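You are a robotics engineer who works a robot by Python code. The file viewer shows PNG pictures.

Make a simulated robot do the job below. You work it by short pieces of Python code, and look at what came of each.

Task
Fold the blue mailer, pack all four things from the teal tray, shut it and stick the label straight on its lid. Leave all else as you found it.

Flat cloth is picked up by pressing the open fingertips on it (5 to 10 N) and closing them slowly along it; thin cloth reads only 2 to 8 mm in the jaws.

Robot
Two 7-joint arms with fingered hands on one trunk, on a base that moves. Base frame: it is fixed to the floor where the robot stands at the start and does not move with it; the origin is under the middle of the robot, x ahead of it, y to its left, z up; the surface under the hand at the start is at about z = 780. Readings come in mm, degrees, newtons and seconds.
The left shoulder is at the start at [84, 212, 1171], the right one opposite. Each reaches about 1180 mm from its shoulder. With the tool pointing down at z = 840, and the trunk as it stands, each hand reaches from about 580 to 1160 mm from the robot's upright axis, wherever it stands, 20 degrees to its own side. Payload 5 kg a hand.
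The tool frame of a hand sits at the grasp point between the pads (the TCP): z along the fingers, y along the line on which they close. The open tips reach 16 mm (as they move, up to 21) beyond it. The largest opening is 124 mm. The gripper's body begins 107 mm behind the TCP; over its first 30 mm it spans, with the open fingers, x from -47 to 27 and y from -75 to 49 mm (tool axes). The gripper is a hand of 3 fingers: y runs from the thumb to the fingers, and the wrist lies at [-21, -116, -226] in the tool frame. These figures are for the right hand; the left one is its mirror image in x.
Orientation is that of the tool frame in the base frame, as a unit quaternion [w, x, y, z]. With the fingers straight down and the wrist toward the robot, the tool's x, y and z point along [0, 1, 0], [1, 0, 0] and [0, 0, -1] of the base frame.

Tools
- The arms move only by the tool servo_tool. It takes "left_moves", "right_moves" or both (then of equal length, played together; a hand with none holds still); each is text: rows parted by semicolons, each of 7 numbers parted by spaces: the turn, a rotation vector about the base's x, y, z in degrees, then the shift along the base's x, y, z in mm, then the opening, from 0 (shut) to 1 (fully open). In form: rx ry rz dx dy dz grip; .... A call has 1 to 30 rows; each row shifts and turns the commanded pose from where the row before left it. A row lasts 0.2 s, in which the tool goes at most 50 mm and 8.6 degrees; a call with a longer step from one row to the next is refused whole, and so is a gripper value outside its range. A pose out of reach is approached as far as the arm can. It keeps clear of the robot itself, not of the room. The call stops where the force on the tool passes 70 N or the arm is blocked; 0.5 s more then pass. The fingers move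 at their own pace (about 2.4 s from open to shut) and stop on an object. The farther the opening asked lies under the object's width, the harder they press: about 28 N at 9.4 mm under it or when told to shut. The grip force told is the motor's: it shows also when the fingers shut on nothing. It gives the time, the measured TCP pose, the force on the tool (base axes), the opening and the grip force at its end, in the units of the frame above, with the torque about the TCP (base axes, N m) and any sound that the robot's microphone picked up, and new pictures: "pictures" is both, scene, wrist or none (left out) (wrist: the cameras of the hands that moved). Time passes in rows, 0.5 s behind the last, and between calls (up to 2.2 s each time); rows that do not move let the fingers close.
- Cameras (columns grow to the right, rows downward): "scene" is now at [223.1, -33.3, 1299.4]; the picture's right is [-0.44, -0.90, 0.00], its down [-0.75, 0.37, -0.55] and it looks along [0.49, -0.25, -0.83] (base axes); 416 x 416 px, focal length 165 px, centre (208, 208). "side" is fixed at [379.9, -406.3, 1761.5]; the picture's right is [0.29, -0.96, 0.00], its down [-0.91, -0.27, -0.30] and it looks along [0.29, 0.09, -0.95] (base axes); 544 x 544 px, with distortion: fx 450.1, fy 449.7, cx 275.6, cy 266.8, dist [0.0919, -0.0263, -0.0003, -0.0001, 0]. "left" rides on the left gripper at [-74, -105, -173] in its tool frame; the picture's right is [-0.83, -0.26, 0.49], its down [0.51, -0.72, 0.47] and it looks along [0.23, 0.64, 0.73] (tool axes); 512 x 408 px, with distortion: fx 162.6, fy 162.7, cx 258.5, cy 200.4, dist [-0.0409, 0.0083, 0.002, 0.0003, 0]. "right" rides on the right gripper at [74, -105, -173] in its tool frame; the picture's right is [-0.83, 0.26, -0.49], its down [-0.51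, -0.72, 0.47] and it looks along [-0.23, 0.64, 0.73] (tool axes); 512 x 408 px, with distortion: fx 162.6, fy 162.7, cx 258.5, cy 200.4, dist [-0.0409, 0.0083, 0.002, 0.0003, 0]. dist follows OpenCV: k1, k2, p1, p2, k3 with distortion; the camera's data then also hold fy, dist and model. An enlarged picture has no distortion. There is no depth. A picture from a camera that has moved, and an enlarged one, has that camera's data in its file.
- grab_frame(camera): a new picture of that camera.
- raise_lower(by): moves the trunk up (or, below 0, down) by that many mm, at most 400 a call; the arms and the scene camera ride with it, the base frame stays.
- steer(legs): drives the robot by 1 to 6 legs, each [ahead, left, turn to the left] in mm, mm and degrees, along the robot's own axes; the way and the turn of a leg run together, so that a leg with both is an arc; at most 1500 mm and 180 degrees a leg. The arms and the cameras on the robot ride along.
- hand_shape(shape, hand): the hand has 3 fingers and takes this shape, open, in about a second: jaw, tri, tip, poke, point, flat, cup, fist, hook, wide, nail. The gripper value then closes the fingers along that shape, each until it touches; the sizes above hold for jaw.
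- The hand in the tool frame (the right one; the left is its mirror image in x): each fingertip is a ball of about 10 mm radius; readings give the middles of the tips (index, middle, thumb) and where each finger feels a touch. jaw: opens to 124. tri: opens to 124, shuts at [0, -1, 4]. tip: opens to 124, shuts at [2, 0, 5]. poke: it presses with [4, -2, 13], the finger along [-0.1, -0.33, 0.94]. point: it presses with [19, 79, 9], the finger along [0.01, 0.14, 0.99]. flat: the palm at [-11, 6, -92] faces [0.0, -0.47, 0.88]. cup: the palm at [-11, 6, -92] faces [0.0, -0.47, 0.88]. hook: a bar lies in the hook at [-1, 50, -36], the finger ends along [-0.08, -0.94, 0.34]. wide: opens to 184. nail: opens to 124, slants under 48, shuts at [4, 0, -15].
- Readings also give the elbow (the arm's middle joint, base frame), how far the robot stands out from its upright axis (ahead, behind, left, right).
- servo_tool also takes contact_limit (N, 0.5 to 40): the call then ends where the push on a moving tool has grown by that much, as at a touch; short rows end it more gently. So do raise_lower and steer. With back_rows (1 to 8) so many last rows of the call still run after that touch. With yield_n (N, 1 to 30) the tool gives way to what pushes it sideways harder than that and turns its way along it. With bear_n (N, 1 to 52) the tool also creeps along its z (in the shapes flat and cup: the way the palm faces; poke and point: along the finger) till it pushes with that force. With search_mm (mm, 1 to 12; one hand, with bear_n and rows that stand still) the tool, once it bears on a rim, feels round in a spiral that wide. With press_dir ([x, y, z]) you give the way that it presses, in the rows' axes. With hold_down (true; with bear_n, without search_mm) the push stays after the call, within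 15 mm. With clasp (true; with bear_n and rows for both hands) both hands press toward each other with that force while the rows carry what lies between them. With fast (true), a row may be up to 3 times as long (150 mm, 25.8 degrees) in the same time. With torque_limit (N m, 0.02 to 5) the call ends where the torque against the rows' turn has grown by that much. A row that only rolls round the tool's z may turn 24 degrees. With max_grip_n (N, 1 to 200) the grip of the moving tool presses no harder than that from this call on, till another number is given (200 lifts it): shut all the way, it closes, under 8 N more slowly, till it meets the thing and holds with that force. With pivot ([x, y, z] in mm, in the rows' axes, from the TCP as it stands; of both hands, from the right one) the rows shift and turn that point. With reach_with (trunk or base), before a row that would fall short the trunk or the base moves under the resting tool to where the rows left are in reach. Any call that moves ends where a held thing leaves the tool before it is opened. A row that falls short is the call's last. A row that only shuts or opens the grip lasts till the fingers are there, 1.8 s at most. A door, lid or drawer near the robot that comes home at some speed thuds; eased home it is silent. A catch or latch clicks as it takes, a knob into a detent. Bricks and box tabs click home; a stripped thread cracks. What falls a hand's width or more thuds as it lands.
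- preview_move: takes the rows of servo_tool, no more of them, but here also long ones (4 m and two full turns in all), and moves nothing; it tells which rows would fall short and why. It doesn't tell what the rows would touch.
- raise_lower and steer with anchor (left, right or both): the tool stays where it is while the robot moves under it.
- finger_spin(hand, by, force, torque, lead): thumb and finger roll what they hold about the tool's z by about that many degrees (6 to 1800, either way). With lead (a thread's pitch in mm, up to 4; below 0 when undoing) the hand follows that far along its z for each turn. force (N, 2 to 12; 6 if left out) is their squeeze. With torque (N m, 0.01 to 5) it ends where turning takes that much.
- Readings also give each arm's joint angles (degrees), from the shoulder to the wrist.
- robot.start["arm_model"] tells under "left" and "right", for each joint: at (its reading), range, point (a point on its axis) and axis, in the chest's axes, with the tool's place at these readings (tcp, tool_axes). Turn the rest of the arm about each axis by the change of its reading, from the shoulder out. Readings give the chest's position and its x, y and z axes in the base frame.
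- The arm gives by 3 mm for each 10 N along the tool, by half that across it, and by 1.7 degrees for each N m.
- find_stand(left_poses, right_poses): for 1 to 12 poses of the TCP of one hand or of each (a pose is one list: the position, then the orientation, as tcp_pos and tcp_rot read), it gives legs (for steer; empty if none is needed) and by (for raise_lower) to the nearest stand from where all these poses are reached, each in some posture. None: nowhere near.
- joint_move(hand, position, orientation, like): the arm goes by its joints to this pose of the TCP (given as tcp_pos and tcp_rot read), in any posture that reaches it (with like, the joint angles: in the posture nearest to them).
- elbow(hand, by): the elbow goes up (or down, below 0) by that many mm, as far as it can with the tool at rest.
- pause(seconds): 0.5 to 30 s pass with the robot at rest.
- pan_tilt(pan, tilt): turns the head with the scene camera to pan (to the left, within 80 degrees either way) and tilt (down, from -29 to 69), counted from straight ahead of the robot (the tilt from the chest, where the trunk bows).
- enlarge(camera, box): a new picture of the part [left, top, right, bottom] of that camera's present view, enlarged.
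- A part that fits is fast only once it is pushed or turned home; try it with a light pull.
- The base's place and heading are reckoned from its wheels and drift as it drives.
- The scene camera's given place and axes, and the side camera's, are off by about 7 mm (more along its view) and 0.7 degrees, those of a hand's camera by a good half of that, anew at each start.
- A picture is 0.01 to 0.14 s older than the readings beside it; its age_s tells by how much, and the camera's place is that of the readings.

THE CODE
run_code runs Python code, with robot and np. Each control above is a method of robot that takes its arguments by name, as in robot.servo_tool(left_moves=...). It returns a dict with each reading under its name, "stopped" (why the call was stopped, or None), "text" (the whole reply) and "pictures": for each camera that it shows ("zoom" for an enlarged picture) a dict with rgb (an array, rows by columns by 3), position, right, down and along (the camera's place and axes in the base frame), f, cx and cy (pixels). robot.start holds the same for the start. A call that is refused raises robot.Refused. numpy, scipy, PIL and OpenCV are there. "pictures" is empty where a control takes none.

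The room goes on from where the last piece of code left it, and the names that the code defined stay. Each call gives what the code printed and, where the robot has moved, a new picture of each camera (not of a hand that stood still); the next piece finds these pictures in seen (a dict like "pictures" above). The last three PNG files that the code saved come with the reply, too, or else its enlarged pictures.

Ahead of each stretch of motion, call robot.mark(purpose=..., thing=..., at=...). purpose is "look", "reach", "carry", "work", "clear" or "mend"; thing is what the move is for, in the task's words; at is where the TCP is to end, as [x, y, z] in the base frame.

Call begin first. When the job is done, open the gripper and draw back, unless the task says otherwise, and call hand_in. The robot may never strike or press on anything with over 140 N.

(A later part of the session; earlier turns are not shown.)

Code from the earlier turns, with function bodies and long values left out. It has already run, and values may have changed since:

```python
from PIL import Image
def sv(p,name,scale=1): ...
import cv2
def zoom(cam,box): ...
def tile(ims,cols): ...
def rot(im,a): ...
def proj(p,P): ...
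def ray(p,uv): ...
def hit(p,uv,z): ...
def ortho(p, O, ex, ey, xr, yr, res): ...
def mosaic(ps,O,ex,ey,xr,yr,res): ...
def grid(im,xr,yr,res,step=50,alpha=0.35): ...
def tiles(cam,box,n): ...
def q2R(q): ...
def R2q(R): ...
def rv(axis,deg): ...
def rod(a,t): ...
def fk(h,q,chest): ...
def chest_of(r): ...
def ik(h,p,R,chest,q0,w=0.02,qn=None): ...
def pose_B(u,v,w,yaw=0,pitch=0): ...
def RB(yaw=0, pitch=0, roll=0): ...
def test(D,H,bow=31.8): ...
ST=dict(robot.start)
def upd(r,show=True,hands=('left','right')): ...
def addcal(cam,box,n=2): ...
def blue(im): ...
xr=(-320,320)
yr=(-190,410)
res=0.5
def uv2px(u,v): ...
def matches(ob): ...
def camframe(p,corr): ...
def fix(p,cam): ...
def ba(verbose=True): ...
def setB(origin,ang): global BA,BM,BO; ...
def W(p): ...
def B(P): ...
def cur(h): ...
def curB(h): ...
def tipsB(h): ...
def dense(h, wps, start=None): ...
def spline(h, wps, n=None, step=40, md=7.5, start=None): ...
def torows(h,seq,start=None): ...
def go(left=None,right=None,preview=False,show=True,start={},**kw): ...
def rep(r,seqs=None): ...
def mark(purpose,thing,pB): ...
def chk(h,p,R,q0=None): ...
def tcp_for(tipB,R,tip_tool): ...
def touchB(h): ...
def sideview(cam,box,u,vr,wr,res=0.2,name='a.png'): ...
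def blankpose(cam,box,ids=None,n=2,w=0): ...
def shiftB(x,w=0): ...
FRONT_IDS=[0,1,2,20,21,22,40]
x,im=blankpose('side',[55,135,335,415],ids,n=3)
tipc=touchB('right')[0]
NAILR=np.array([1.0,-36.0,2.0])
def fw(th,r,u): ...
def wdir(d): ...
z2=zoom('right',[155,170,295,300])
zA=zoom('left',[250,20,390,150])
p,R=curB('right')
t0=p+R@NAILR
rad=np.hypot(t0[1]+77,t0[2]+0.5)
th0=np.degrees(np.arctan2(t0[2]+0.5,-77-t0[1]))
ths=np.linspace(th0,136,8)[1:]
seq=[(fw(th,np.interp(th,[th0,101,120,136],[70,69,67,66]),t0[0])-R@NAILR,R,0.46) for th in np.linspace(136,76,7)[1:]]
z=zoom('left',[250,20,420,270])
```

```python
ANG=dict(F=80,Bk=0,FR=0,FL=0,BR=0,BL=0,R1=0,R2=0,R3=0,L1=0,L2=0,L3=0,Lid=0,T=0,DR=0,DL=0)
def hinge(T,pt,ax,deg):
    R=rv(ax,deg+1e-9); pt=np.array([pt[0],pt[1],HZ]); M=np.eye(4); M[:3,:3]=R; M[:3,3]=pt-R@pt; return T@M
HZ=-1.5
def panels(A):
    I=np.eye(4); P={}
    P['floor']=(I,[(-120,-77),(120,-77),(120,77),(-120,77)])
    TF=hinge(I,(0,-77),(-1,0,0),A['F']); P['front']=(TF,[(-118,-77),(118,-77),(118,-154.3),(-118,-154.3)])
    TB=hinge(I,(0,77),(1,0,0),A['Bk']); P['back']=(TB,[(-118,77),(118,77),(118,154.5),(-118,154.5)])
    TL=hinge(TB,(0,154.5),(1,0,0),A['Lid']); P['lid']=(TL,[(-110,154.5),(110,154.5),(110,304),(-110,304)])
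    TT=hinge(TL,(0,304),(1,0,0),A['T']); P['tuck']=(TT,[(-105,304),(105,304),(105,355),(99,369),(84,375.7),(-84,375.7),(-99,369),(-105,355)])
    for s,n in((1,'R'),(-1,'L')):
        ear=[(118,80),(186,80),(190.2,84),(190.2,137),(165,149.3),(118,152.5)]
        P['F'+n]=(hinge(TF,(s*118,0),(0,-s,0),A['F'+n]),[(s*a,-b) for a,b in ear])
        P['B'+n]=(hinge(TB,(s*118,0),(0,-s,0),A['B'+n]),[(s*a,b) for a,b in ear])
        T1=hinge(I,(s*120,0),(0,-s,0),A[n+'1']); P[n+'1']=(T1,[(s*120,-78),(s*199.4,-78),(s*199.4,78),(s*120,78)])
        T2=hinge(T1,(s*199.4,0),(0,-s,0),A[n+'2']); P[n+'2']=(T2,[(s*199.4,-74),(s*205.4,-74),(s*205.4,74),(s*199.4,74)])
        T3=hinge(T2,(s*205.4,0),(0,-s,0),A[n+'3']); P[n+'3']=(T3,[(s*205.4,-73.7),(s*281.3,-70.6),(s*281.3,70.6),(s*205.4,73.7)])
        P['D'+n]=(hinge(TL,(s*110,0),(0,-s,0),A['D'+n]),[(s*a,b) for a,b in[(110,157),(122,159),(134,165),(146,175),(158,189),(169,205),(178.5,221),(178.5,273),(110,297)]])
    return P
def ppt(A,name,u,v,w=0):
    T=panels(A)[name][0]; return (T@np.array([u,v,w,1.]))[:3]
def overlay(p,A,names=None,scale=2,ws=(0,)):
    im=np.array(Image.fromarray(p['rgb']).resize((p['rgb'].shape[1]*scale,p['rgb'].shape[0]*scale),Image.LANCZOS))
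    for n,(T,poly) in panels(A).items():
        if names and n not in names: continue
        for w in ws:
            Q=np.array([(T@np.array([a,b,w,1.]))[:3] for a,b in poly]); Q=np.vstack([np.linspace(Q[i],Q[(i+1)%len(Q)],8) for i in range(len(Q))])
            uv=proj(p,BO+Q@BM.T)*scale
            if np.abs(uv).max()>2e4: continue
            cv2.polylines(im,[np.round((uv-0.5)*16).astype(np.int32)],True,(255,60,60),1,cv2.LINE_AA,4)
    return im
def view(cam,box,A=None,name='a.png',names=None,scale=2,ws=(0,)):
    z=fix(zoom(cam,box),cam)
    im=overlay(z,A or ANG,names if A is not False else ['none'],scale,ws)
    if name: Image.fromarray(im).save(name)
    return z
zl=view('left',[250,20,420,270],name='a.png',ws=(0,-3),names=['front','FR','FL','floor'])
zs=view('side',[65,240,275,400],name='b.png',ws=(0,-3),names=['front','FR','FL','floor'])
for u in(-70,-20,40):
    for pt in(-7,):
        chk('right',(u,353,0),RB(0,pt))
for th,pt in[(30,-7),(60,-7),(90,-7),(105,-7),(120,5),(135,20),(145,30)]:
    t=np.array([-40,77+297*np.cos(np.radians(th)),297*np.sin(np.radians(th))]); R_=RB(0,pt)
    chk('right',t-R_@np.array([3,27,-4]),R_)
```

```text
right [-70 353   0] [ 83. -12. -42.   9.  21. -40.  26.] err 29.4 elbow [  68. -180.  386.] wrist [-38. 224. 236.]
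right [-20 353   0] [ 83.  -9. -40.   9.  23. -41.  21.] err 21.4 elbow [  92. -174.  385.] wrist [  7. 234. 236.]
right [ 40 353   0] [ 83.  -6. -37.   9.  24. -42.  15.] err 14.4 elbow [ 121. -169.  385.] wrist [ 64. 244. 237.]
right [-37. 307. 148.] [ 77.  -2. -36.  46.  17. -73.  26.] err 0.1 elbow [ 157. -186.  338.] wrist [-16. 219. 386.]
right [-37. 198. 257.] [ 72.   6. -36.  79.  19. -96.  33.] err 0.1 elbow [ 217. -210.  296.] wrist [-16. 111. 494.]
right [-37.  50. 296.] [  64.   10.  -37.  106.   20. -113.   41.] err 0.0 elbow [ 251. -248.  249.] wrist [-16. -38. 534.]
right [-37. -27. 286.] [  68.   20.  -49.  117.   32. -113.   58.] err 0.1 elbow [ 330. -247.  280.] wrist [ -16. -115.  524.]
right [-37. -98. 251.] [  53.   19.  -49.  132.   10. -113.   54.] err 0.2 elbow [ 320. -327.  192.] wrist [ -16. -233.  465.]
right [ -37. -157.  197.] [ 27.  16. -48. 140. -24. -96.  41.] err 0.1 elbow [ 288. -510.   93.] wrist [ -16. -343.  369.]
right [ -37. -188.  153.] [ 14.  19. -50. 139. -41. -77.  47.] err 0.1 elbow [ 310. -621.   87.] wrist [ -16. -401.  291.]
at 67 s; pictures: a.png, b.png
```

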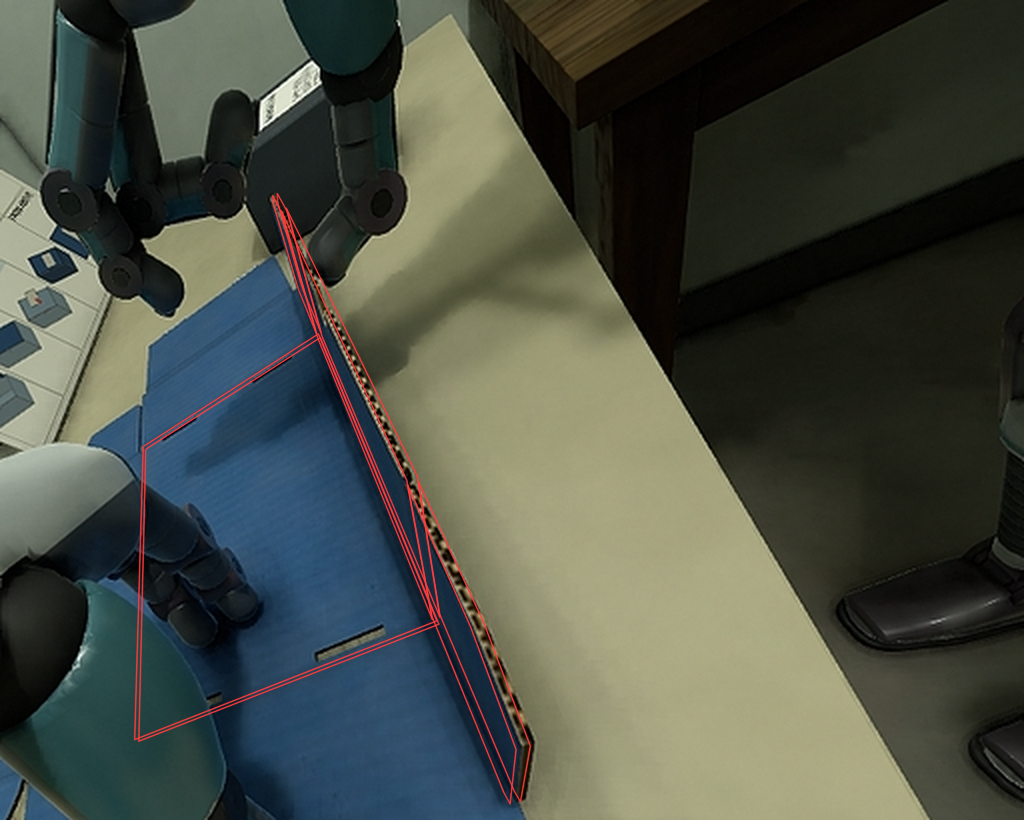

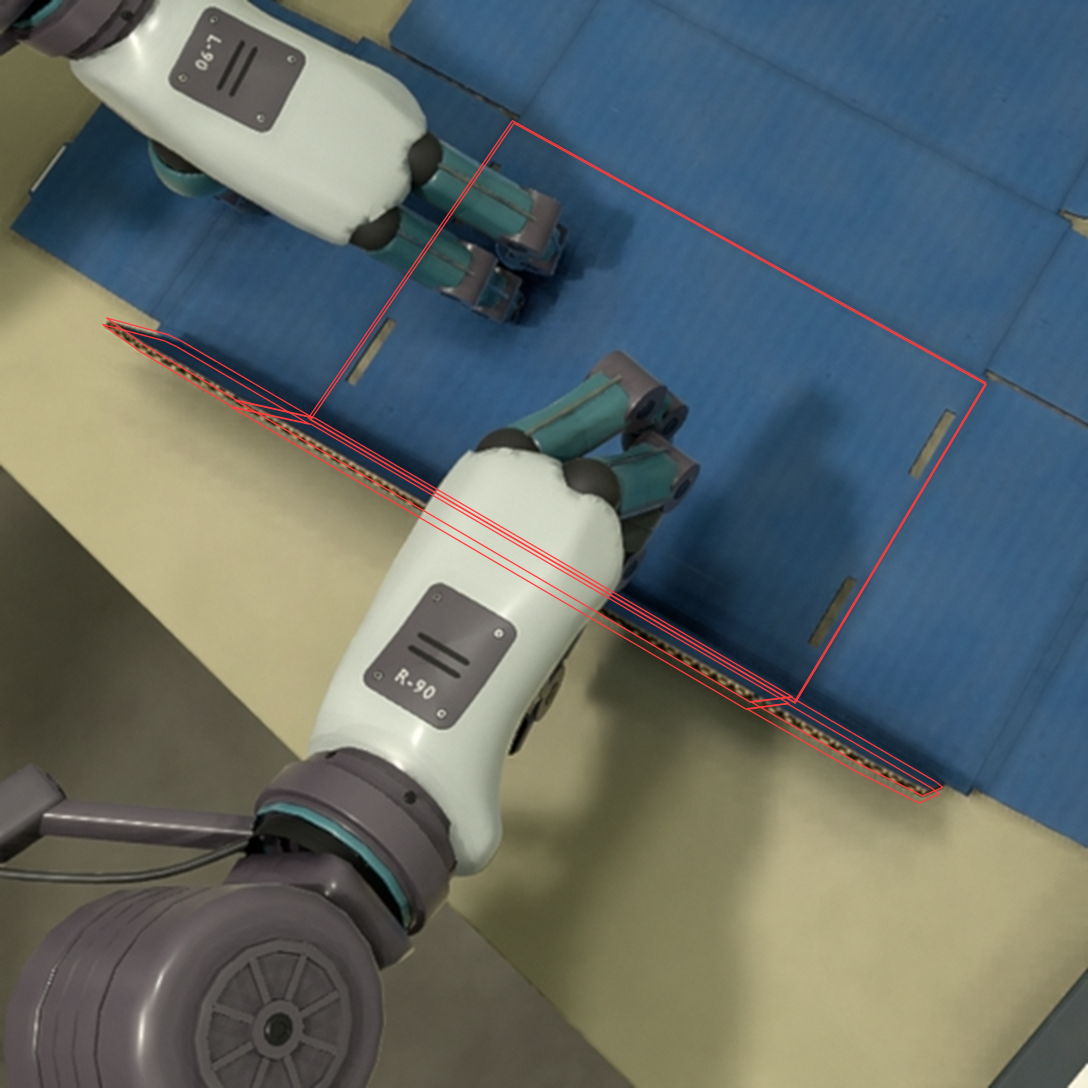

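```python
mark('reach','blue mailer back wall (far edge of the lid)',(-65,357,5))
pL,RL=curB('left'); pR,RR_=curB('right')
sL=spline('left',[(pL+[-8,0,30],RB(-75,1.5),0.8),((-195,-20,62),RB(-45,1.5),0.8),((-243,-50,40),RB(-15,1.5),0.8)],n=11)
sR=spline('right',[(pR+[0,-6,28],RB(0,21),0.46),((25,20,140),RB(0,10),0.365),((-40,230,80),RB(0,-4),0.365)],n=11)
print(len(sL),len(sR))
go(left=sL,right=sR,preview=True)
```

```text
11 11
11 rows; every row is in reach
left fingertips at the last pose, as now bent (base frame): [[619.0, 53.0, 807.0], [630.0, 75.0, 808.0], [517.0, 117.0, 804.0]]
right fingertips at the last pose, as now bent (base frame): [[841.0, -180.0, 867.0], [800.0, -185.0, 920.0], [765.0, -163.0, 874.0]]
at 67 s; pictures: scene, side
```

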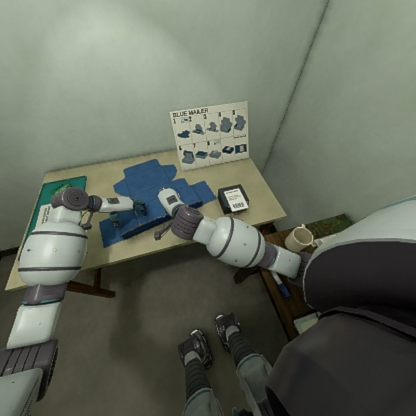

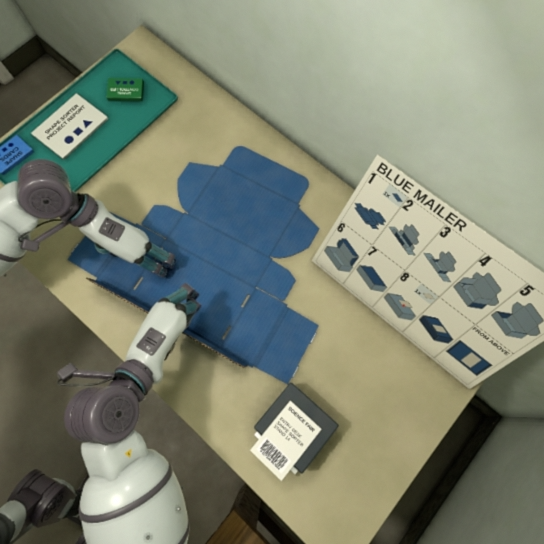

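```python
r=go(left=sL,right=sR)
r=robot.steer(legs=[[50,0,0]]); upd(r,False); rep(r); print(ST['robot x, y, heading'])
ids=[i for i in range(41) if i not in FRONT_IDS]
x,im=blankpose('side',[55,135,335,415],ids,n=3)
x,im=blankpose('right',[100,100,400,408],ids,n=3); Image.fromarray(grid(im,xr,yr,res)).save('a.png')
x,im=blankpose('left',[240,150,512,408],ids,n=3); Image.fromarray(grid(im,xr,yr,res)).save('b.png')
```

```text
t 70.5 stopped: None
  | left joints allow a turn about the tool's z of: [220.0, -130.0]
  | right joints allow a turn about the tool's z of: [80.0, -80.0]
left tcpB [-242.4  -52.3   24.7] err [  0.6  -2.3 -15.3] 1.0deg F [0.4 0.2 0.2] T [-0.02  0.01  0.  ] open 98.7 gf 0.0
   tips [[-218.3, 2.5, 21.8], [-242.6, 8.5, 21.4], [-258.0, -110.7, 17.8]] tool [[-8.5, 59.1, 5.2], [16.5, 58.4, 5.3], [-0.5, -60.6, 4.6]]
   q [16.6, 22.9, -7.1, 118.1, 22.7, -73.7, 3.8] elbowB [-422. -565.  109.]
right tcpB [-42.9 232.4  79.4] err [-2.9  2.4 -0.6] 0.1deg F [ 0.2 -0.9  0.6] T [-0.05 -0.02 -0.01] open 45.1 gf 0.0
   tips [[-45.5, 265.6, 91.8], [-30.6, 232.3, 135.2], [-45.8, 200.3, 97.9]] tool [[2.6, 32.2, -14.7], [-12.3, -4.1, -55.6], [2.9, -33.3, -16.2]]
   q [64.9, 5.1, -41.3, 66.6, 14.7, -74.9, 34.7] elbowB [ 210. -243.  250.]
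t 72.0 stopped: None
left tcpB [-241.4   -3.    26.9]  F [ 0.   0.  -0.2] T [-0.01 -0.02  0.02] open 98.7 gf 0.0
   tips [[-217.3, 51.8, 24.0], [-241.6, 57.8, 23.6], [-256.9, -61.4, 20.0]] tool [[-8.5, 59.1, 5.2], [16.5, 58.4, 5.3], [-0.5, -60.6, 4.6]]
   q [16.6, 22.9, -7.1, 118.1, 22.7, -73.7, 3.8] elbowB [-422. -515.  108.]
right tcpB [-40.6 281.7  80.8]  F [-0.1 -0.9  0.8] T [ 0.03  0.01 -0.01] open 45.1 gf 0.1
   tips [[-43.2, 314.8, 93.2], [-28.3, 281.5, 136.6], [-43.5, 249.6, 99.3]] tool [[2.6, 32.2, -14.7], [-12.3, -4.1, -55.6], [2.9, -33.3, -16.2]]
   q [64.9, 5.1, -41.3, 66.6, 14.7, -74.9, 34.7] elbowB [ 210. -191.  248.]
[-11.7, 0.9, -14.3]
side blank du,dv,dang [-0.2   1.4   0.36] n 21 med 0.16
right blank du,dv,dang [-0.63  2.09  0.27] n 8 med 0.57
left blank du,dv,dang [-0.37  0.11  0.29] n 2 med 0.18
at 72 s; pictures: scene, right, left, side, a.png, b.png
```

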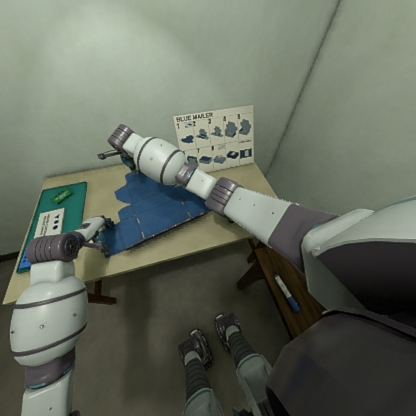

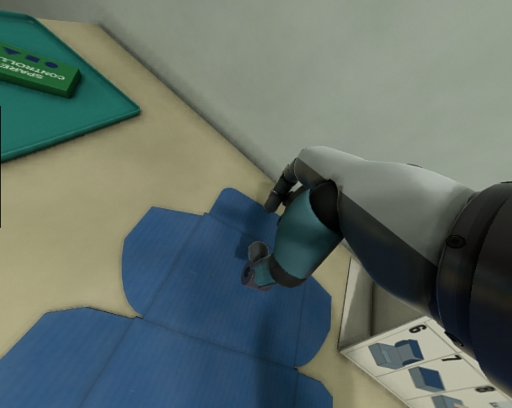

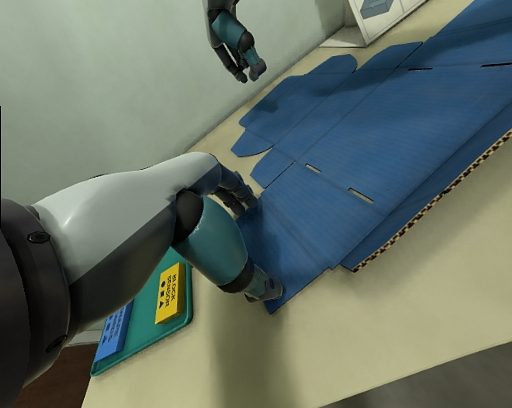

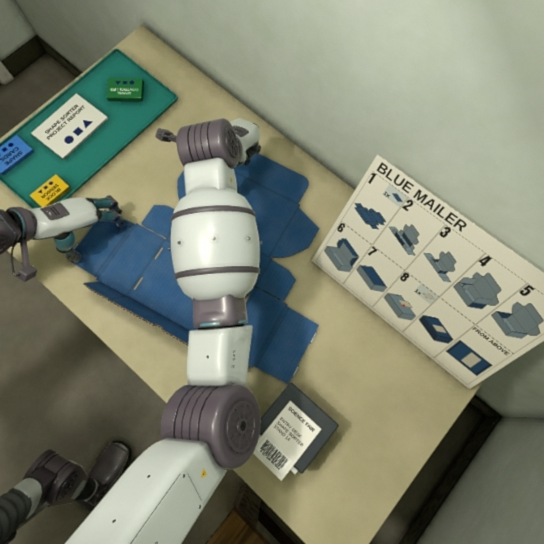

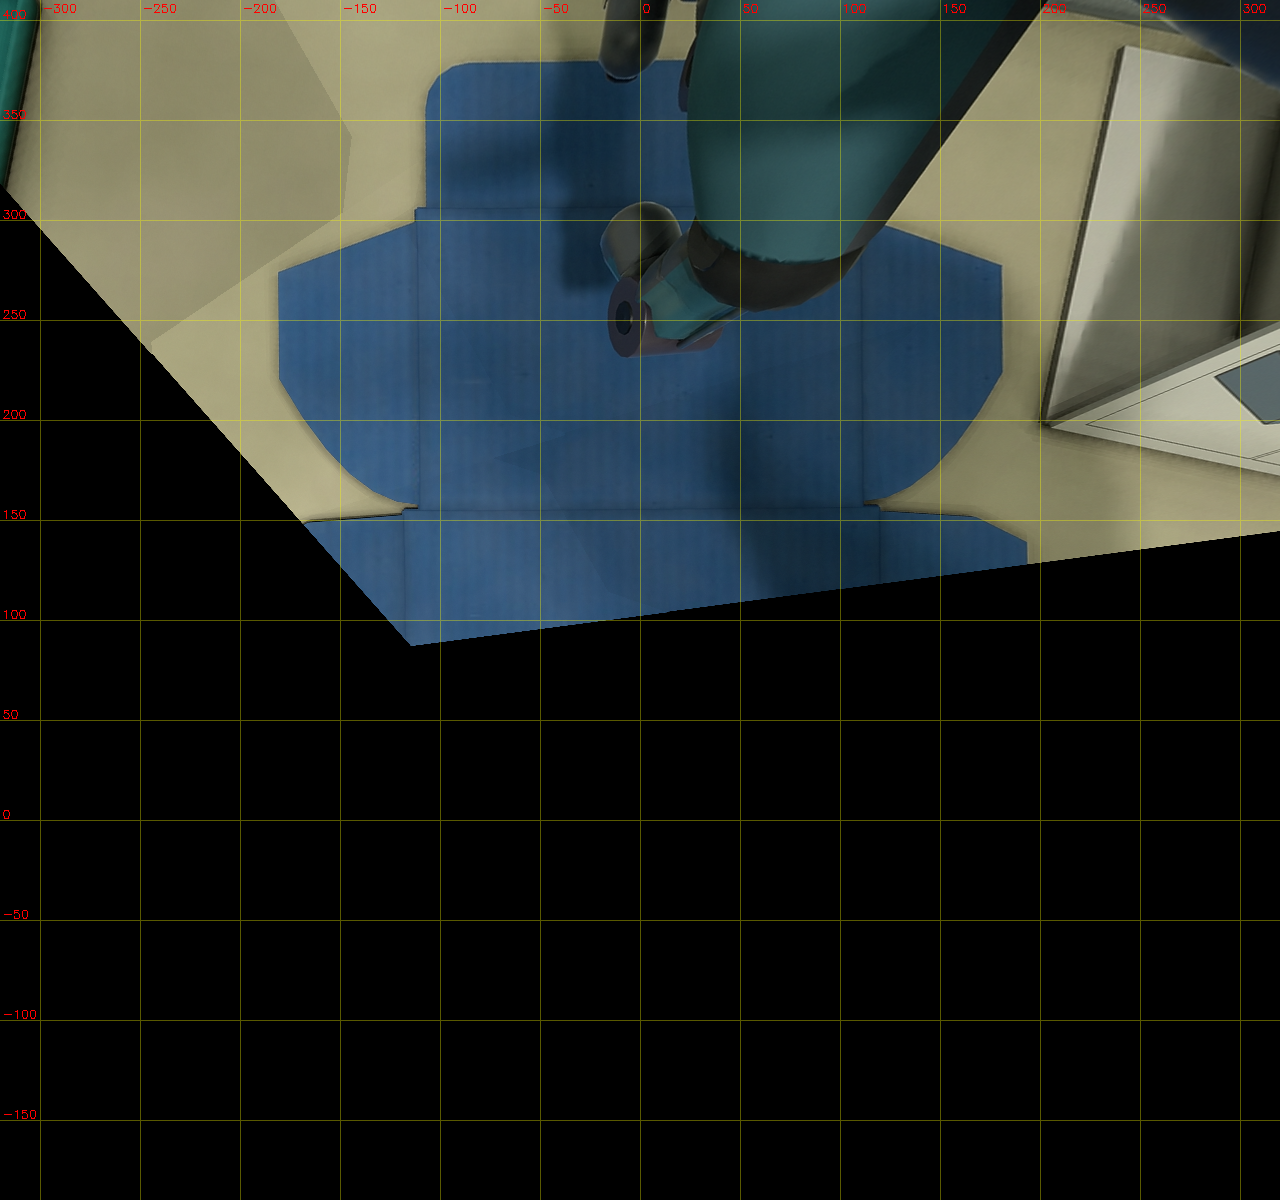

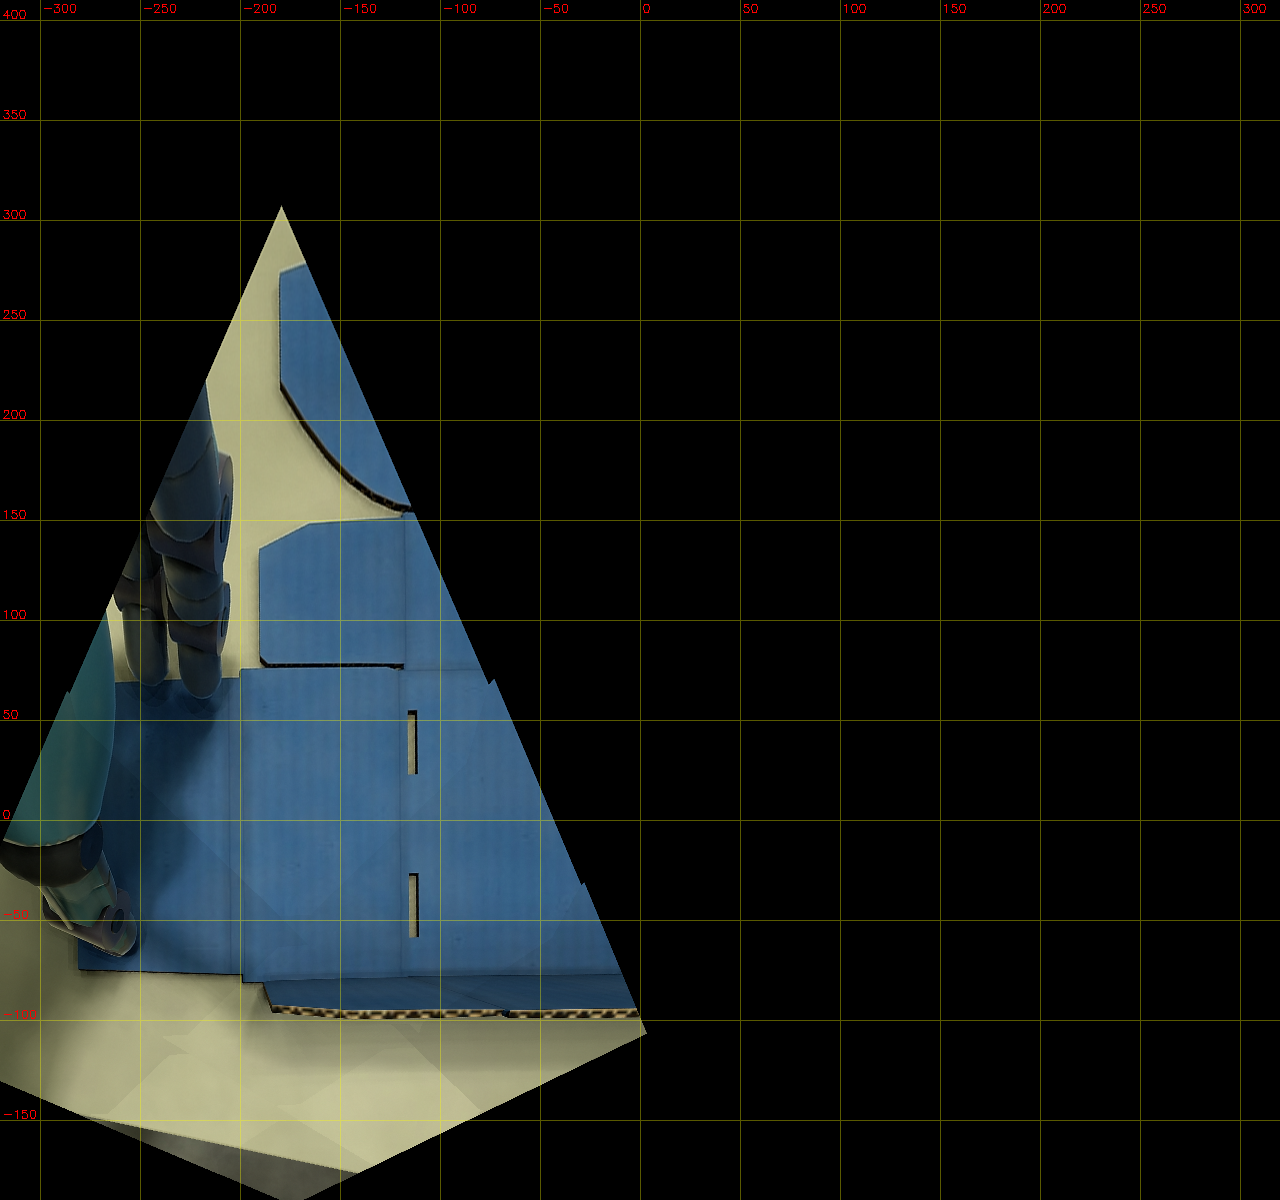

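```python
shiftB([-0.3,1.5,0.3])
IX=np.array([3.0,32.3,-14.8]); R_=RB(0,-7)
sR=spline('right',[(tcp_for((-60,378,50),R_,IX),R_,0.365),(tcp_for((-65,389,18),R_,IX),R_,0.365)],n=6)
sL=spline('left',[((-242,1,22),RB(-15,0.5),0.72)],n=len(sR))
go(left=sL,right=sR,preview=True)
r=go(left=sL,right=sR)
mark('work','blue mailer (hold its side panel down)',(-242,1,15))
p,R=curB('left')
r=go(left=[(p+[0,0,-3],R,0.72)]+[(p+[0,0,-5],R,0.72)]*3,bear_n=24,hold_down=True); print(touchB('left'))
rep(r,['right'])
z=zoom('right',[205,165,305,245]); z2=zoom('left',[200,20,300,130])
Image.fromarray(tile([z['rgb'],z2['rgb']],2)).save('a.png')
```

```text
6 rows; every row is in reach
left fingertips at the last pose, as now bent (base frame): [[673.0, 40.0, 800.0], [684.0, 61.0, 800.0], [572.0, 103.0, 800.0]]
right fingertips at the last pose, as now bent (base frame): [[962.0, -183.0, 800.0], [929.0, -191.0, 845.0], [899.0, -169.0, 810.0]]
t 74.5 stopped: None
  | left joints allow a turn about the tool's z of: [220.0, -130.0]
  | right joints allow a turn about the tool's z of: [10.0, -20.0]
left tcpB [-241.3    2.4   22.5] err [0.7 1.4 0.5] 0.3deg F [0.5 0.4 0.4] T [ 0.02 -0.01 -0.01] open 92.9 gf 0.1
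   tips [[-219.0, 52.5, 17.9], [-241.4, 59.8, 17.8], [-255.6, -51.9, 17.8]] tool [[-8.3, 54.2, 5.1], [15.2, 55.3, 5.1], [-0.5, -56.2, 4.3]]
   q [17.8, 22.7, -7.9, 116.9, 21.9, -75.4, 4.3] elbowB [-421. -507.  105.]
right tcpB [-61.6 354.4   6.4] err [ 0.4 -0.7 -0.8] 0.1deg F [-0.   0.5  0. ] T [ 0.   -0.01  0.  ] open 45.1 gf 0.0
   tips [[-64.2, 388.2, 17.0], [-49.4, 357.2, 62.1], [-64.5, 323.3, 26.6]] tool [[2.6, 32.2, -14.7], [-12.3, -4.1, -55.6], [2.9, -33.3, -16.2]]
   q [78.8, -6.4, -50.5, 24.8, 26.4, -53.1, 30.0] elbowB [ 111. -136.  349.]
t 75.9 stopped: None
  | left_mean force: [1.09, -0.27, 24.98]
  | left_touch: [[-12.9, 55.9, 16.1], [12.0, 54.1, 15.6], [-5.3, -62.5, 15.1]]
  | right_mean force: [-0.31, 0.33, 0.02]
  | left joints allow a turn about the tool's z of: [220.0, -140.0]
left tcpB [-240.9    1.2   15.2] err [ 0.5 -1.2 -2.3] 0.0deg F [ 0.8 -0.1 24.1] T [-0.14  0.07  0.01] open 88.0 gf 1.6
   tips [[-219.8, 48.4, 10.4], [-241.8, 57.6, 11.8], [-255.3, -52.6, 11.7]] tool [[-7.8, 51.1, 5.2], [15.8, 54.2, 3.8], [-0.2, -55.7, 3.1]]
   q [17.6, 22.6, -8.0, 116.0, 21.8, -74.3, 4.0] elbowB [-421. -507.  105.]
[array([-213.6,   51.8,   -0.4]), array([-238.1,   56.6,    0. ]), array([-252.1,  -60.4,   -0.4])]
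t 75.9 stopped: None
  | left_mean force: [1.09, -0.27, 24.98]
  | left_touch: [[-12.9, 55.9, 16.1], [12.0, 54.1, 15.6], [-5.3, -62.5, 15.1]]
  | right_mean force: [-0.31, 0.33, 0.02]
  | left joints allow a turn about the tool's z of: [220.0, -140.0]
right tcpB [-60.9 352.1   7.5]  F [ 0.5 -0.3 -0.4] T [0.02 0.04 0.03] open 45.1 gf 0.1
   tips [[-63.3, 385.9, 18.2], [-48.5, 354.8, 63.2], [-63.9, 321.0, 27.7]] tool [[2.6, 32.2, -14.7], [-12.3, -4.1, -55.6], [2.9, -33.3, -16.2]]
   q [78.8, -6.6, -50.4, 24.3, 26.5, -52.9, 29.8] elbowB [ 109. -136.  348.]
at 76 s; pictures: scene, right, left, side, a.png
```

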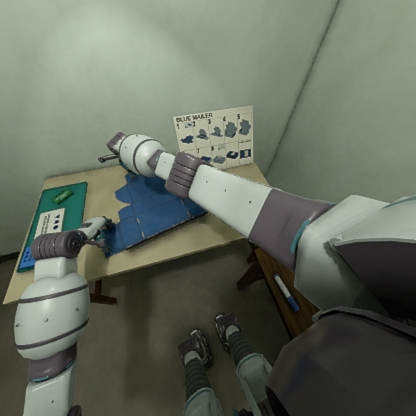

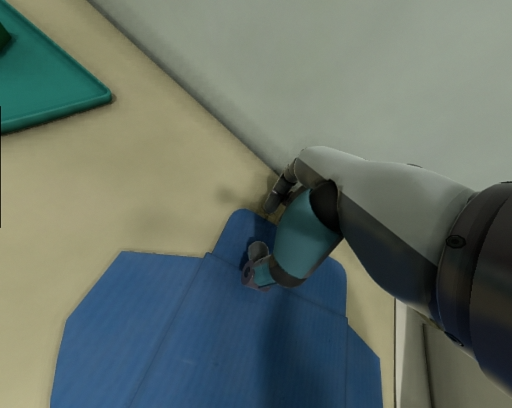

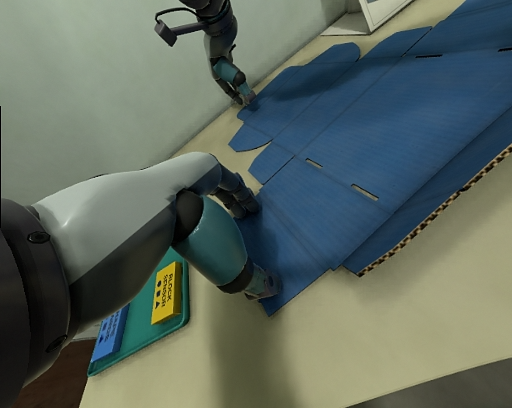

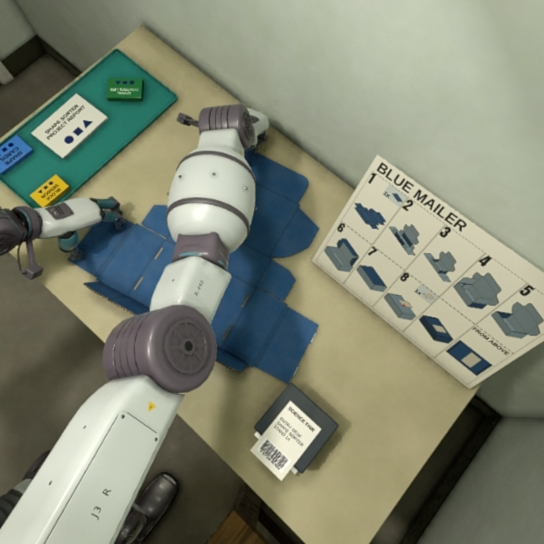

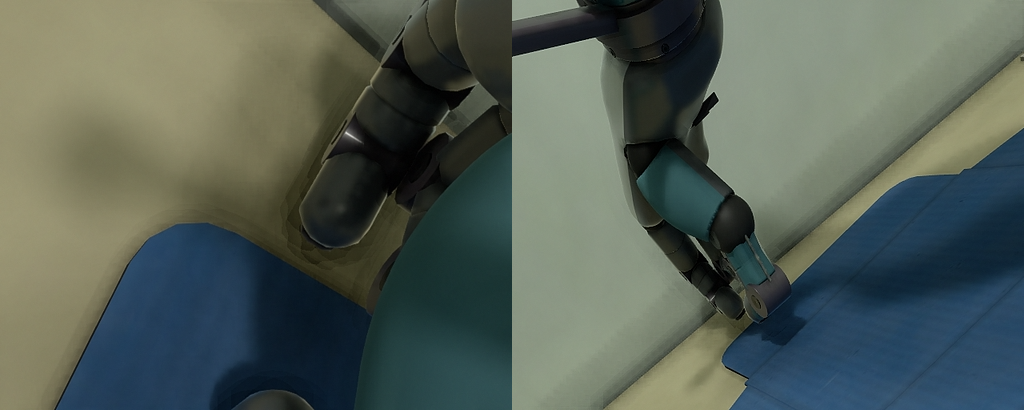

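```python
mark('work','blue mailer back wall',(-61,348,-2))
p,R=curB('right')
r=go(right=dense('right',[(p+[0,2,-4],None,None,2.0),(p+[0,2,-14],None,None,1.5)]),contact_limit=2.5); print(touchB('right'))
p,R=curB('right')
r=go(right=dense('right',[(p+[0,-12,-0.2],None,None,1.5)]),contact_limit=4); print(touchB('right'))
z=zoom('right',[225,175,295,235]); z2=zoom('left',[215,75,275,125])
Image.fromarray(tile([z['rgb'],z2['rgb']],2)).save('a.png')
```

```text
t 78.5 stopped: stopped in row 10 (right hand): the force on the tool changed by as much as was asked; the commanded pose now lies on the row's line, as far along as the tool got
  | left_touch: [[-13.3, 58.3, 15.6], [11.7, 54.3, 14.9], [-3.4, -64.4, 13.7]]
  | right_touch: [[9.8, 26.7, -4.7], -, -]
  | right joints allow a turn about the tool's z of: [10.0, -10.0]
  | stopped in row 10 (right hand): the force on the tool changed by as much as was asked; the commanded pose now lies on the row's line, as far along as the tool got
right tcpB [-62.4 355.3  -3.6] err [-1.6  1.2  2.9] 0.2deg F [-1.2 -0.2  1.8] T [0.07 0.04 0.01] open 45.1 gf 0.1
   tips [[-66.3, 389.1, 7.9], [-50.1, 357.9, 52.1], [-65.3, 324.2, 16.5]] tool [[3.9, 32.2, -15.4], [-12.3, -4.1, -55.6], [2.9, -33.3, -16.2]]
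   q [82.6, -7.3, -68.6, 18.2, 43.8, -47.6, 31.5] elbowB [  96. -129.  370.]
[array([-72.2, 382.4,  -2.1])]
t 80.2 stopped: stopped in row 6 (right hand): the force on the tool changed by as much as was asked; the commanded pose now lies on the row's line, as far along as the tool got
  | left_touch: [-, [11.3, 54.3, 15.6], [-4.7, -64.6, 14.7]]
  | right_touch: [[7.5, 28.6, -3.3], -, -]
  | right joints allow a turn about the tool's z of: [10.0, -20.0]
  | stopped in row 6 (right hand): the force on the tool changed by as much as was asked; the commanded pose now lies on the row's line, as far along as the tool got
right tcpB [-62.4 350.8  -1.6] err [-0.   7.5  2.2] 0.2deg F [0.7 1.6 2.5] T [ 0.06  0.02 -0.02] open 44.5 gf 0.1
   tips [[-65.5, 385.4, 8.5], [-50.2, 353.3, 54.1], [-65.5, 319.7, 18.4]] tool [[3.2, 33.1, -14.1], [-12.3, -4.1, -55.6], [2.9, -33.3, -16.2]]
   q [82.8, -4.7, -74.2, 23.6, 46.6, -48.8, 35.5] elbowB [ 116. -127.  363.]
[array([-69.8, 379.6,  -1.7])]
at 80 s; pictures: scene, right, side, a.png
```

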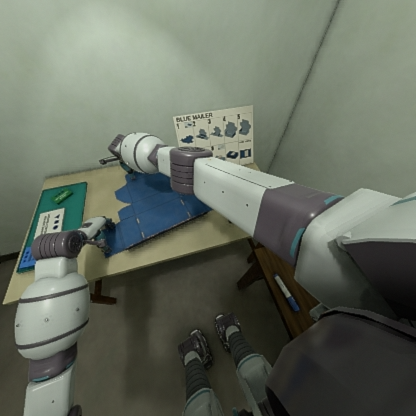

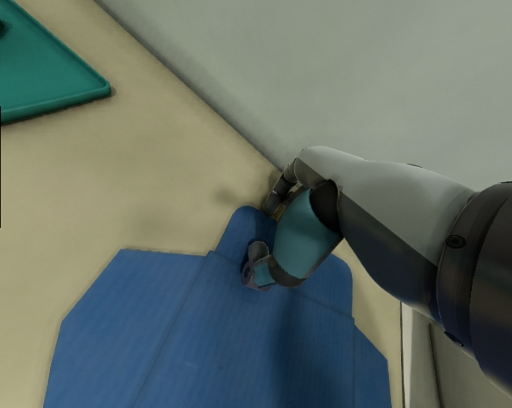

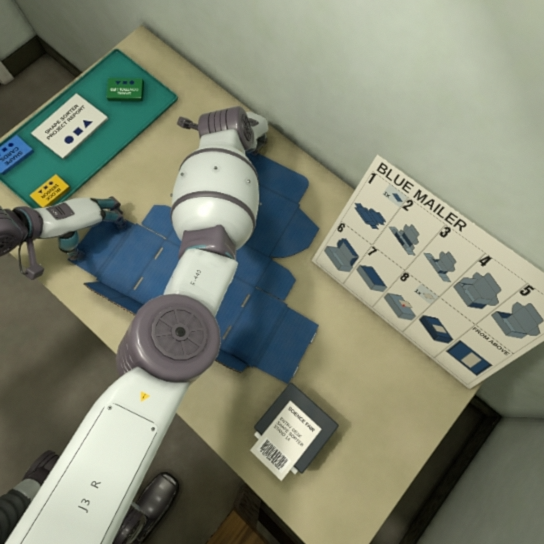

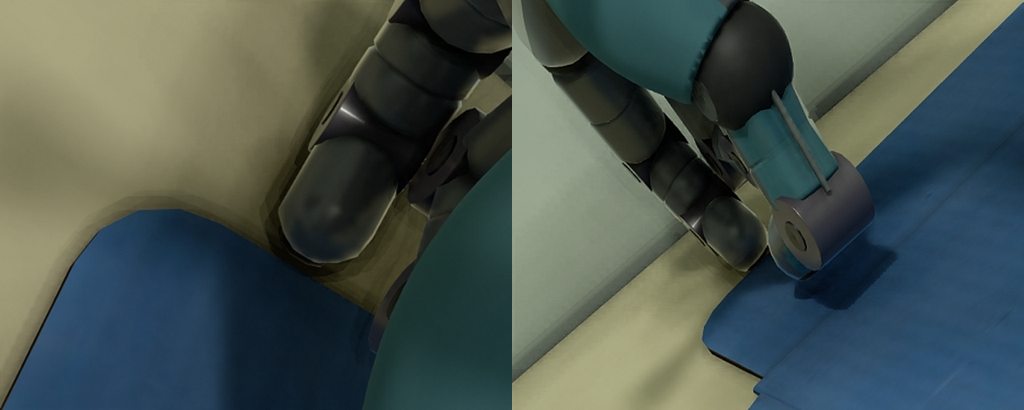

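```python
p,R=curB('right')
seq=[(p,R,0.365)]*6+dense('right',[(p+[0,0,5],None,None,1.25),(p+[0,-0.8,22],None,None,4.5),(p+[0,-4,50],None,None,7)])
r=go(right=seq,bear_n=4.5,press_dir=wdir([0,-1,0])); print(touchB('right'))
z=zoom('right',[205,165,305,245]); z2=zoom('left',[200,20,380,180])
Image.fromarray(tile([z['rgb'],z2['rgb']],2)).save('a.png')
```

```text
t 84.5 stopped: None
  | left_touch: [[-13.1, 58.6, 15.2], [11.8, 52.7, 15.1], [-3.9, -62.2, 14.4]]
  | right joints allow a turn about the tool's z of: [30.0, -40.0]
right tcpB [-62.1 341.3  45.4] err [ 0.3 -5.6 -3. ] 0.2deg F [ 0.1  0.  -0.6] T [ 0.02 -0.01 -0.01] open 42.9 gf 0.1
   tips [[-65.7, 371.8, 57.2], [-49.8, 343.8, 101.1], [-65.0, 310.1, 65.5]] tool [[3.6, 28.9, -15.3], [-12.3, -4.1, -55.6], [2.9, -33.3, -16.2]]
   q [83.5, 2.0, -73.9, 38.9, 44.2, -56.9, 41.5] elbowB [ 176. -123.  367.]
None
at 85 s; pictures: scene, right, side, a.png
```

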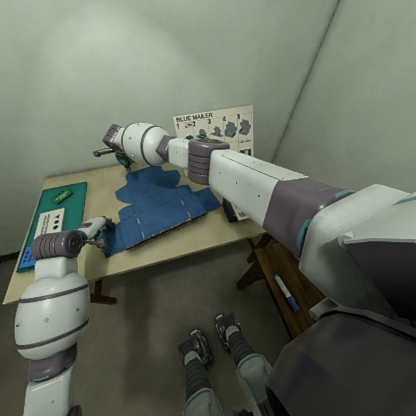

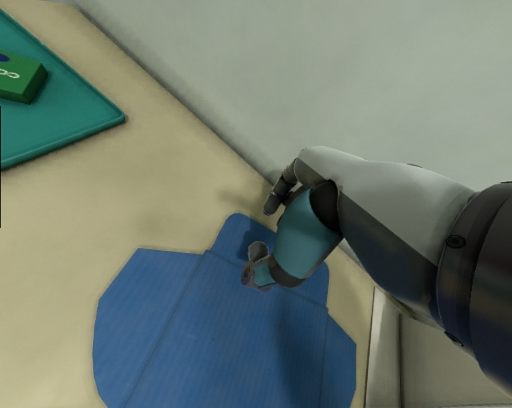

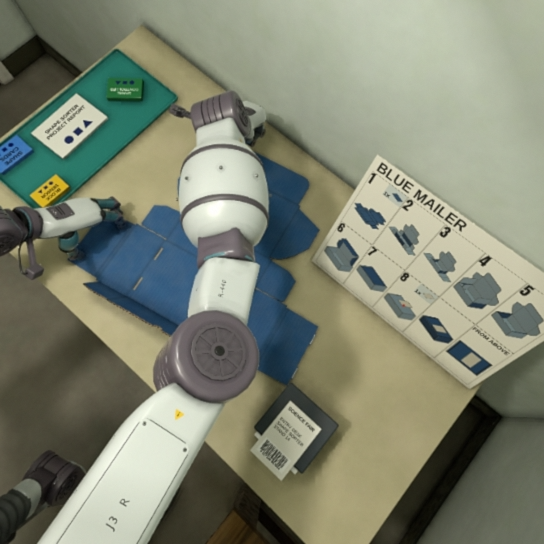

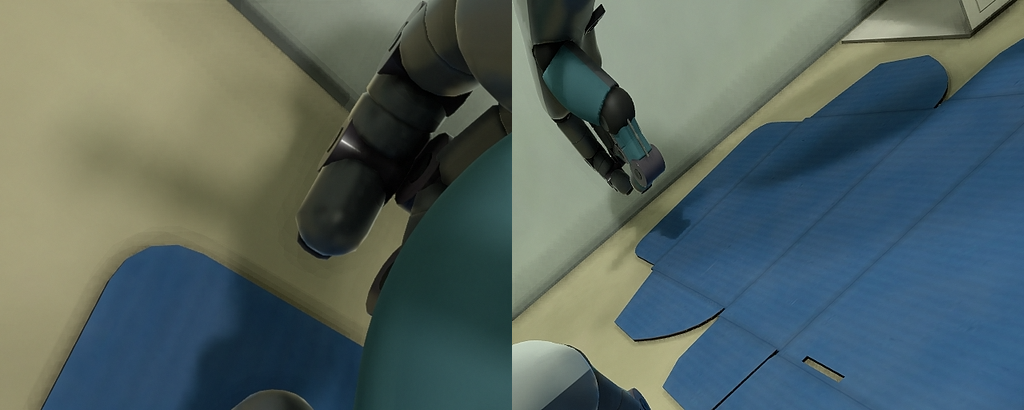

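```python
ids=[i for i in range(41) if i not in FRONT_IDS]
x,im=blankpose('side',[55,135,335,415],ids,n=3)
x2,im=blankpose('right',[90,200,370,408],ids,n=2)
mark('mend','blue mailer back wall',(-62,352,-2))
R_=RB(0,-7)
r=go(right=spline('right',[(tcp_for((-65,386,30),R_,IX),R_,0.365),(tcp_for((-65,388,14),R_,IX),R_,0.365)],n=4))
p,R=curB('right')
r=go(right=dense('right',[(p+[0,0,-10],None,None,1.2)]),contact_limit=2.0); print(touchB('right'))
z=zoom('right',[225,175,295,235]); z2=zoom('left',[215,75,275,125])
Image.fromarray(tile([z['rgb'],z2['rgb']],2)).save('a.png')
```

```text
side blank du,dv,dang [ 0.08 -1.92 -0.29] n 18 med 0.17
right blank du,dv,dang [-0.07 -0.89 -0.28] n 7 med 0.42
t 86.0 stopped: None
  | left_touch: [[-13.4, 57.1, 15.1], [11.4, 53.0, 14.9], [-4.3, -63.7, 13.6]]
  | right joints allow a turn about the tool's z of: [10.0, -20.0]
right tcpB [-62.8 354.8   4.4] err [-0.8  0.7  1.2] 0.2deg F [ 0.2 -0.2  0.1] T [-0.03  0.02  0.  ] open 44.4 gf 0.0
   tips [[-67.5, 388.5, 14.9], [-50.5, 357.4, 60.1], [-65.7, 323.7, 24.5]] tool [[4.7, 32.2, -14.4], [-12.3, -4.1, -55.6], [2.9, -33.3, -16.2]]
   q [84.0, -5.5, -77.3, 21.3, 50.9, -48.0, 34.4] elbowB [ 111. -127.  372.]
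t 88.3 stopped: stopped in row 9 (right hand): the force on the tool changed by as much as was asked; the commanded pose now lies on the row's line, as far along as the tool got
  | left_touch: [[-13.1, 57.4, 15.2], [11.7, 52.9, 14.7], [-3.7, -64.2, 13.6]]
  | right_touch: [[8.5, 27.2, -4.2], -, -]
  | right joints allow a turn about the tool's z of: [10.0, -10.0]
  | stopped in row 9 (right hand): the force on the tool changed by as much as was asked; the commanded pose now lies on the row's line, as far along as the tool got
right tcpB [-62.6 356.4  -4. ] err [0.3 1.6 1.6] 0.0deg F [ 0.  -1.4  0.7] T [ 0.04 -0.02  0.03] open 45.2 gf 0.0
   tips [[-65.8, 389.8, 7.3], [-50.2, 359.0, 51.7], [-65.5, 325.3, 16.1]] tool [[3.3, 31.8, -15.2], [-12.3, -4.1, -55.6], [2.9, -33.3, -16.2]]
   q [83.9, -7.2, -76.7, 17.6, 51.3, -46.4, 32.5] elbowB [  97. -125.  373.]
[array([-71. , 383.9,  -3.1])]
at 88 s; pictures: scene, right, side, a.png
```

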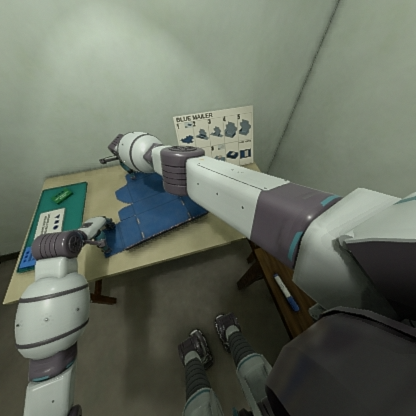

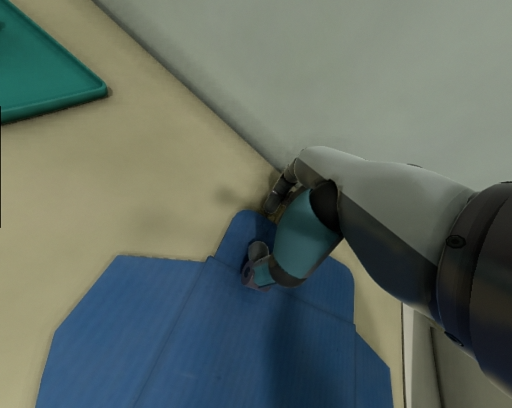

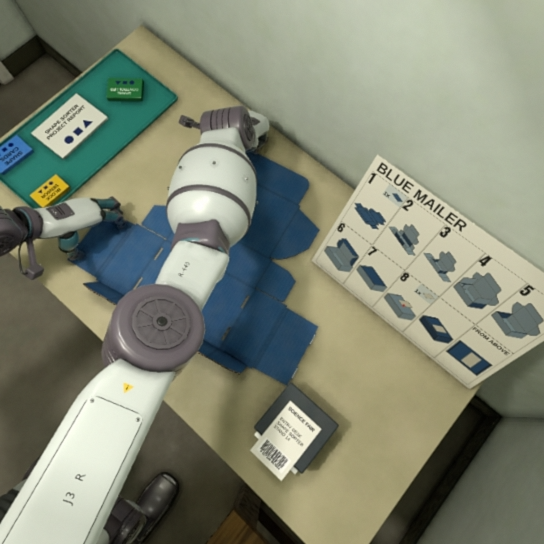

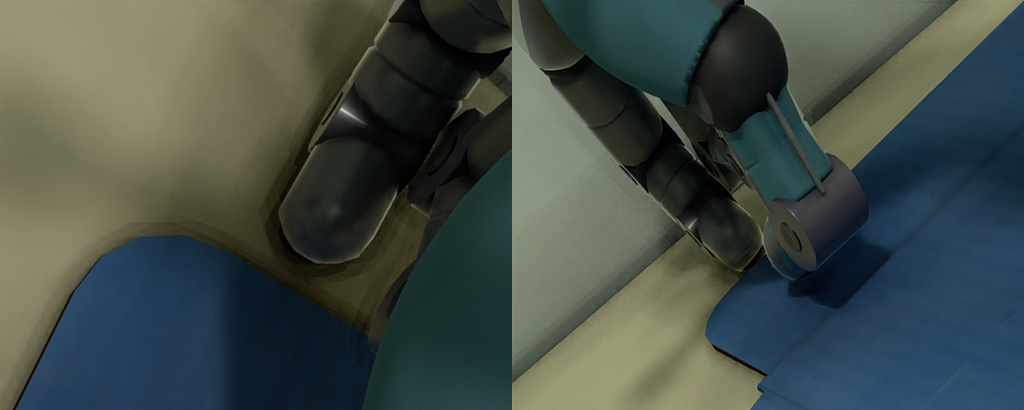

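```python
shiftB([0,-1.4,-0.29])
mark('work','blue mailer back wall',(-62,344,28))
p,R=curB('right')
seq=[(p+[0,-2.5,0],R,0.365),(p+[0,-5,0.2],R,0.365)]+[(p+[0,-5,0.4],R,0.365)]*6
r=go(right=seq,bear_n=6,press_dir=wdir([0,-1,0])); print(touchB('right'))
z0=zoom('right',[225,175,295,235])
p,R=curB('right')
seq=[(p,R,0.365)]+[(p+[0,-h*h/450,h],R,0.365) for h in [1.2,2.5,4,6,8,10.5,13,16,19,22,25,28,31,31,31]]
r=go(right=seq,bear_n=6,press_dir=wdir([0,-1,0])); print(touchB('right'))
z=zoom('right',[225,175,295,235]); z2=zoom('left',[200,20,380,180])
Image.fromarray(tile([z0['rgb'],z['rgb'],z2['rgb']],2)).save('a.png')
```

```text
t 90.4 stopped: None
  | left_mean force: [-0.46, -0.41, 23.9]
  | left_touch: [[-12.8, 58.4, 15.4], [12.1, 52.5, 15.6], [-4.3, -64.4, 13.4]]
  | right_mean force: [2.94, -0.4, 1.6]
  | right_touch: [[-0.4, 28.4, -5.9], -, -]
  | right joints allow a turn about the tool's z of: [20.0, -20.0]
right tcpB [-62.8 346.3  -3.2] err [ 1.6 -6.2  0.4] 0.2deg F [0.9 4.8 1.4] T [ 0.01  0.02 -0.02] open 46.5 gf 0.0
   tips [[-65.5, 381.5, 8.0], [-50.5, 348.9, 52.5], [-65.7, 315.1, 16.9]] tool [[2.7, 33.6, -15.3], [-12.3, -4.1, -55.6], [2.9, -33.3, -16.2]]
   q [82.8, -1.9, -78.3, 29.1, 48.2, -49.9, 39.3] elbowB [ 143. -124.  360.]
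[array([-62.4, 375.2,  -0.7])]
t 93.8 stopped: None
  | left_mean force: [-1.23, -0.77, 24.01]
  | left_touch: [[-12.6, 58.0, 15.7], [11.8, 52.5, 14.5], [-3.0, -64.5, 13.7]]
  | right_mean force: [4.69, -1.73, 0.51]
  | right_touch: [[-2.9, 26.4, -6.3], -, -]
  | right joints allow a turn about the tool's z of: [30.0, -30.0]
right tcpB [-63.6 342.8  26.9] err [-0.7 -1.3 -0.9] 0.1deg F [1.2 5.2 0. ] T [-0.   -0.03 -0.05] open 45.1 gf 0.2
   tips [[-66.2, 376.4, 38.3], [-51.2, 345.5, 82.6], [-66.4, 311.7, 47.0]] tool [[2.6, 32.0, -15.4], [-12.3, -4.1, -55.6], [2.9, -33.3, -16.2]]
   q [83.8, 1.1, -77.8, 36.0, 47.2, -54.0, 41.8] elbowB [ 167. -120.  370.]
[array([-60.7, 369.8,  30. ])]
at 94 s; pictures: scene, right, side, a.png
```

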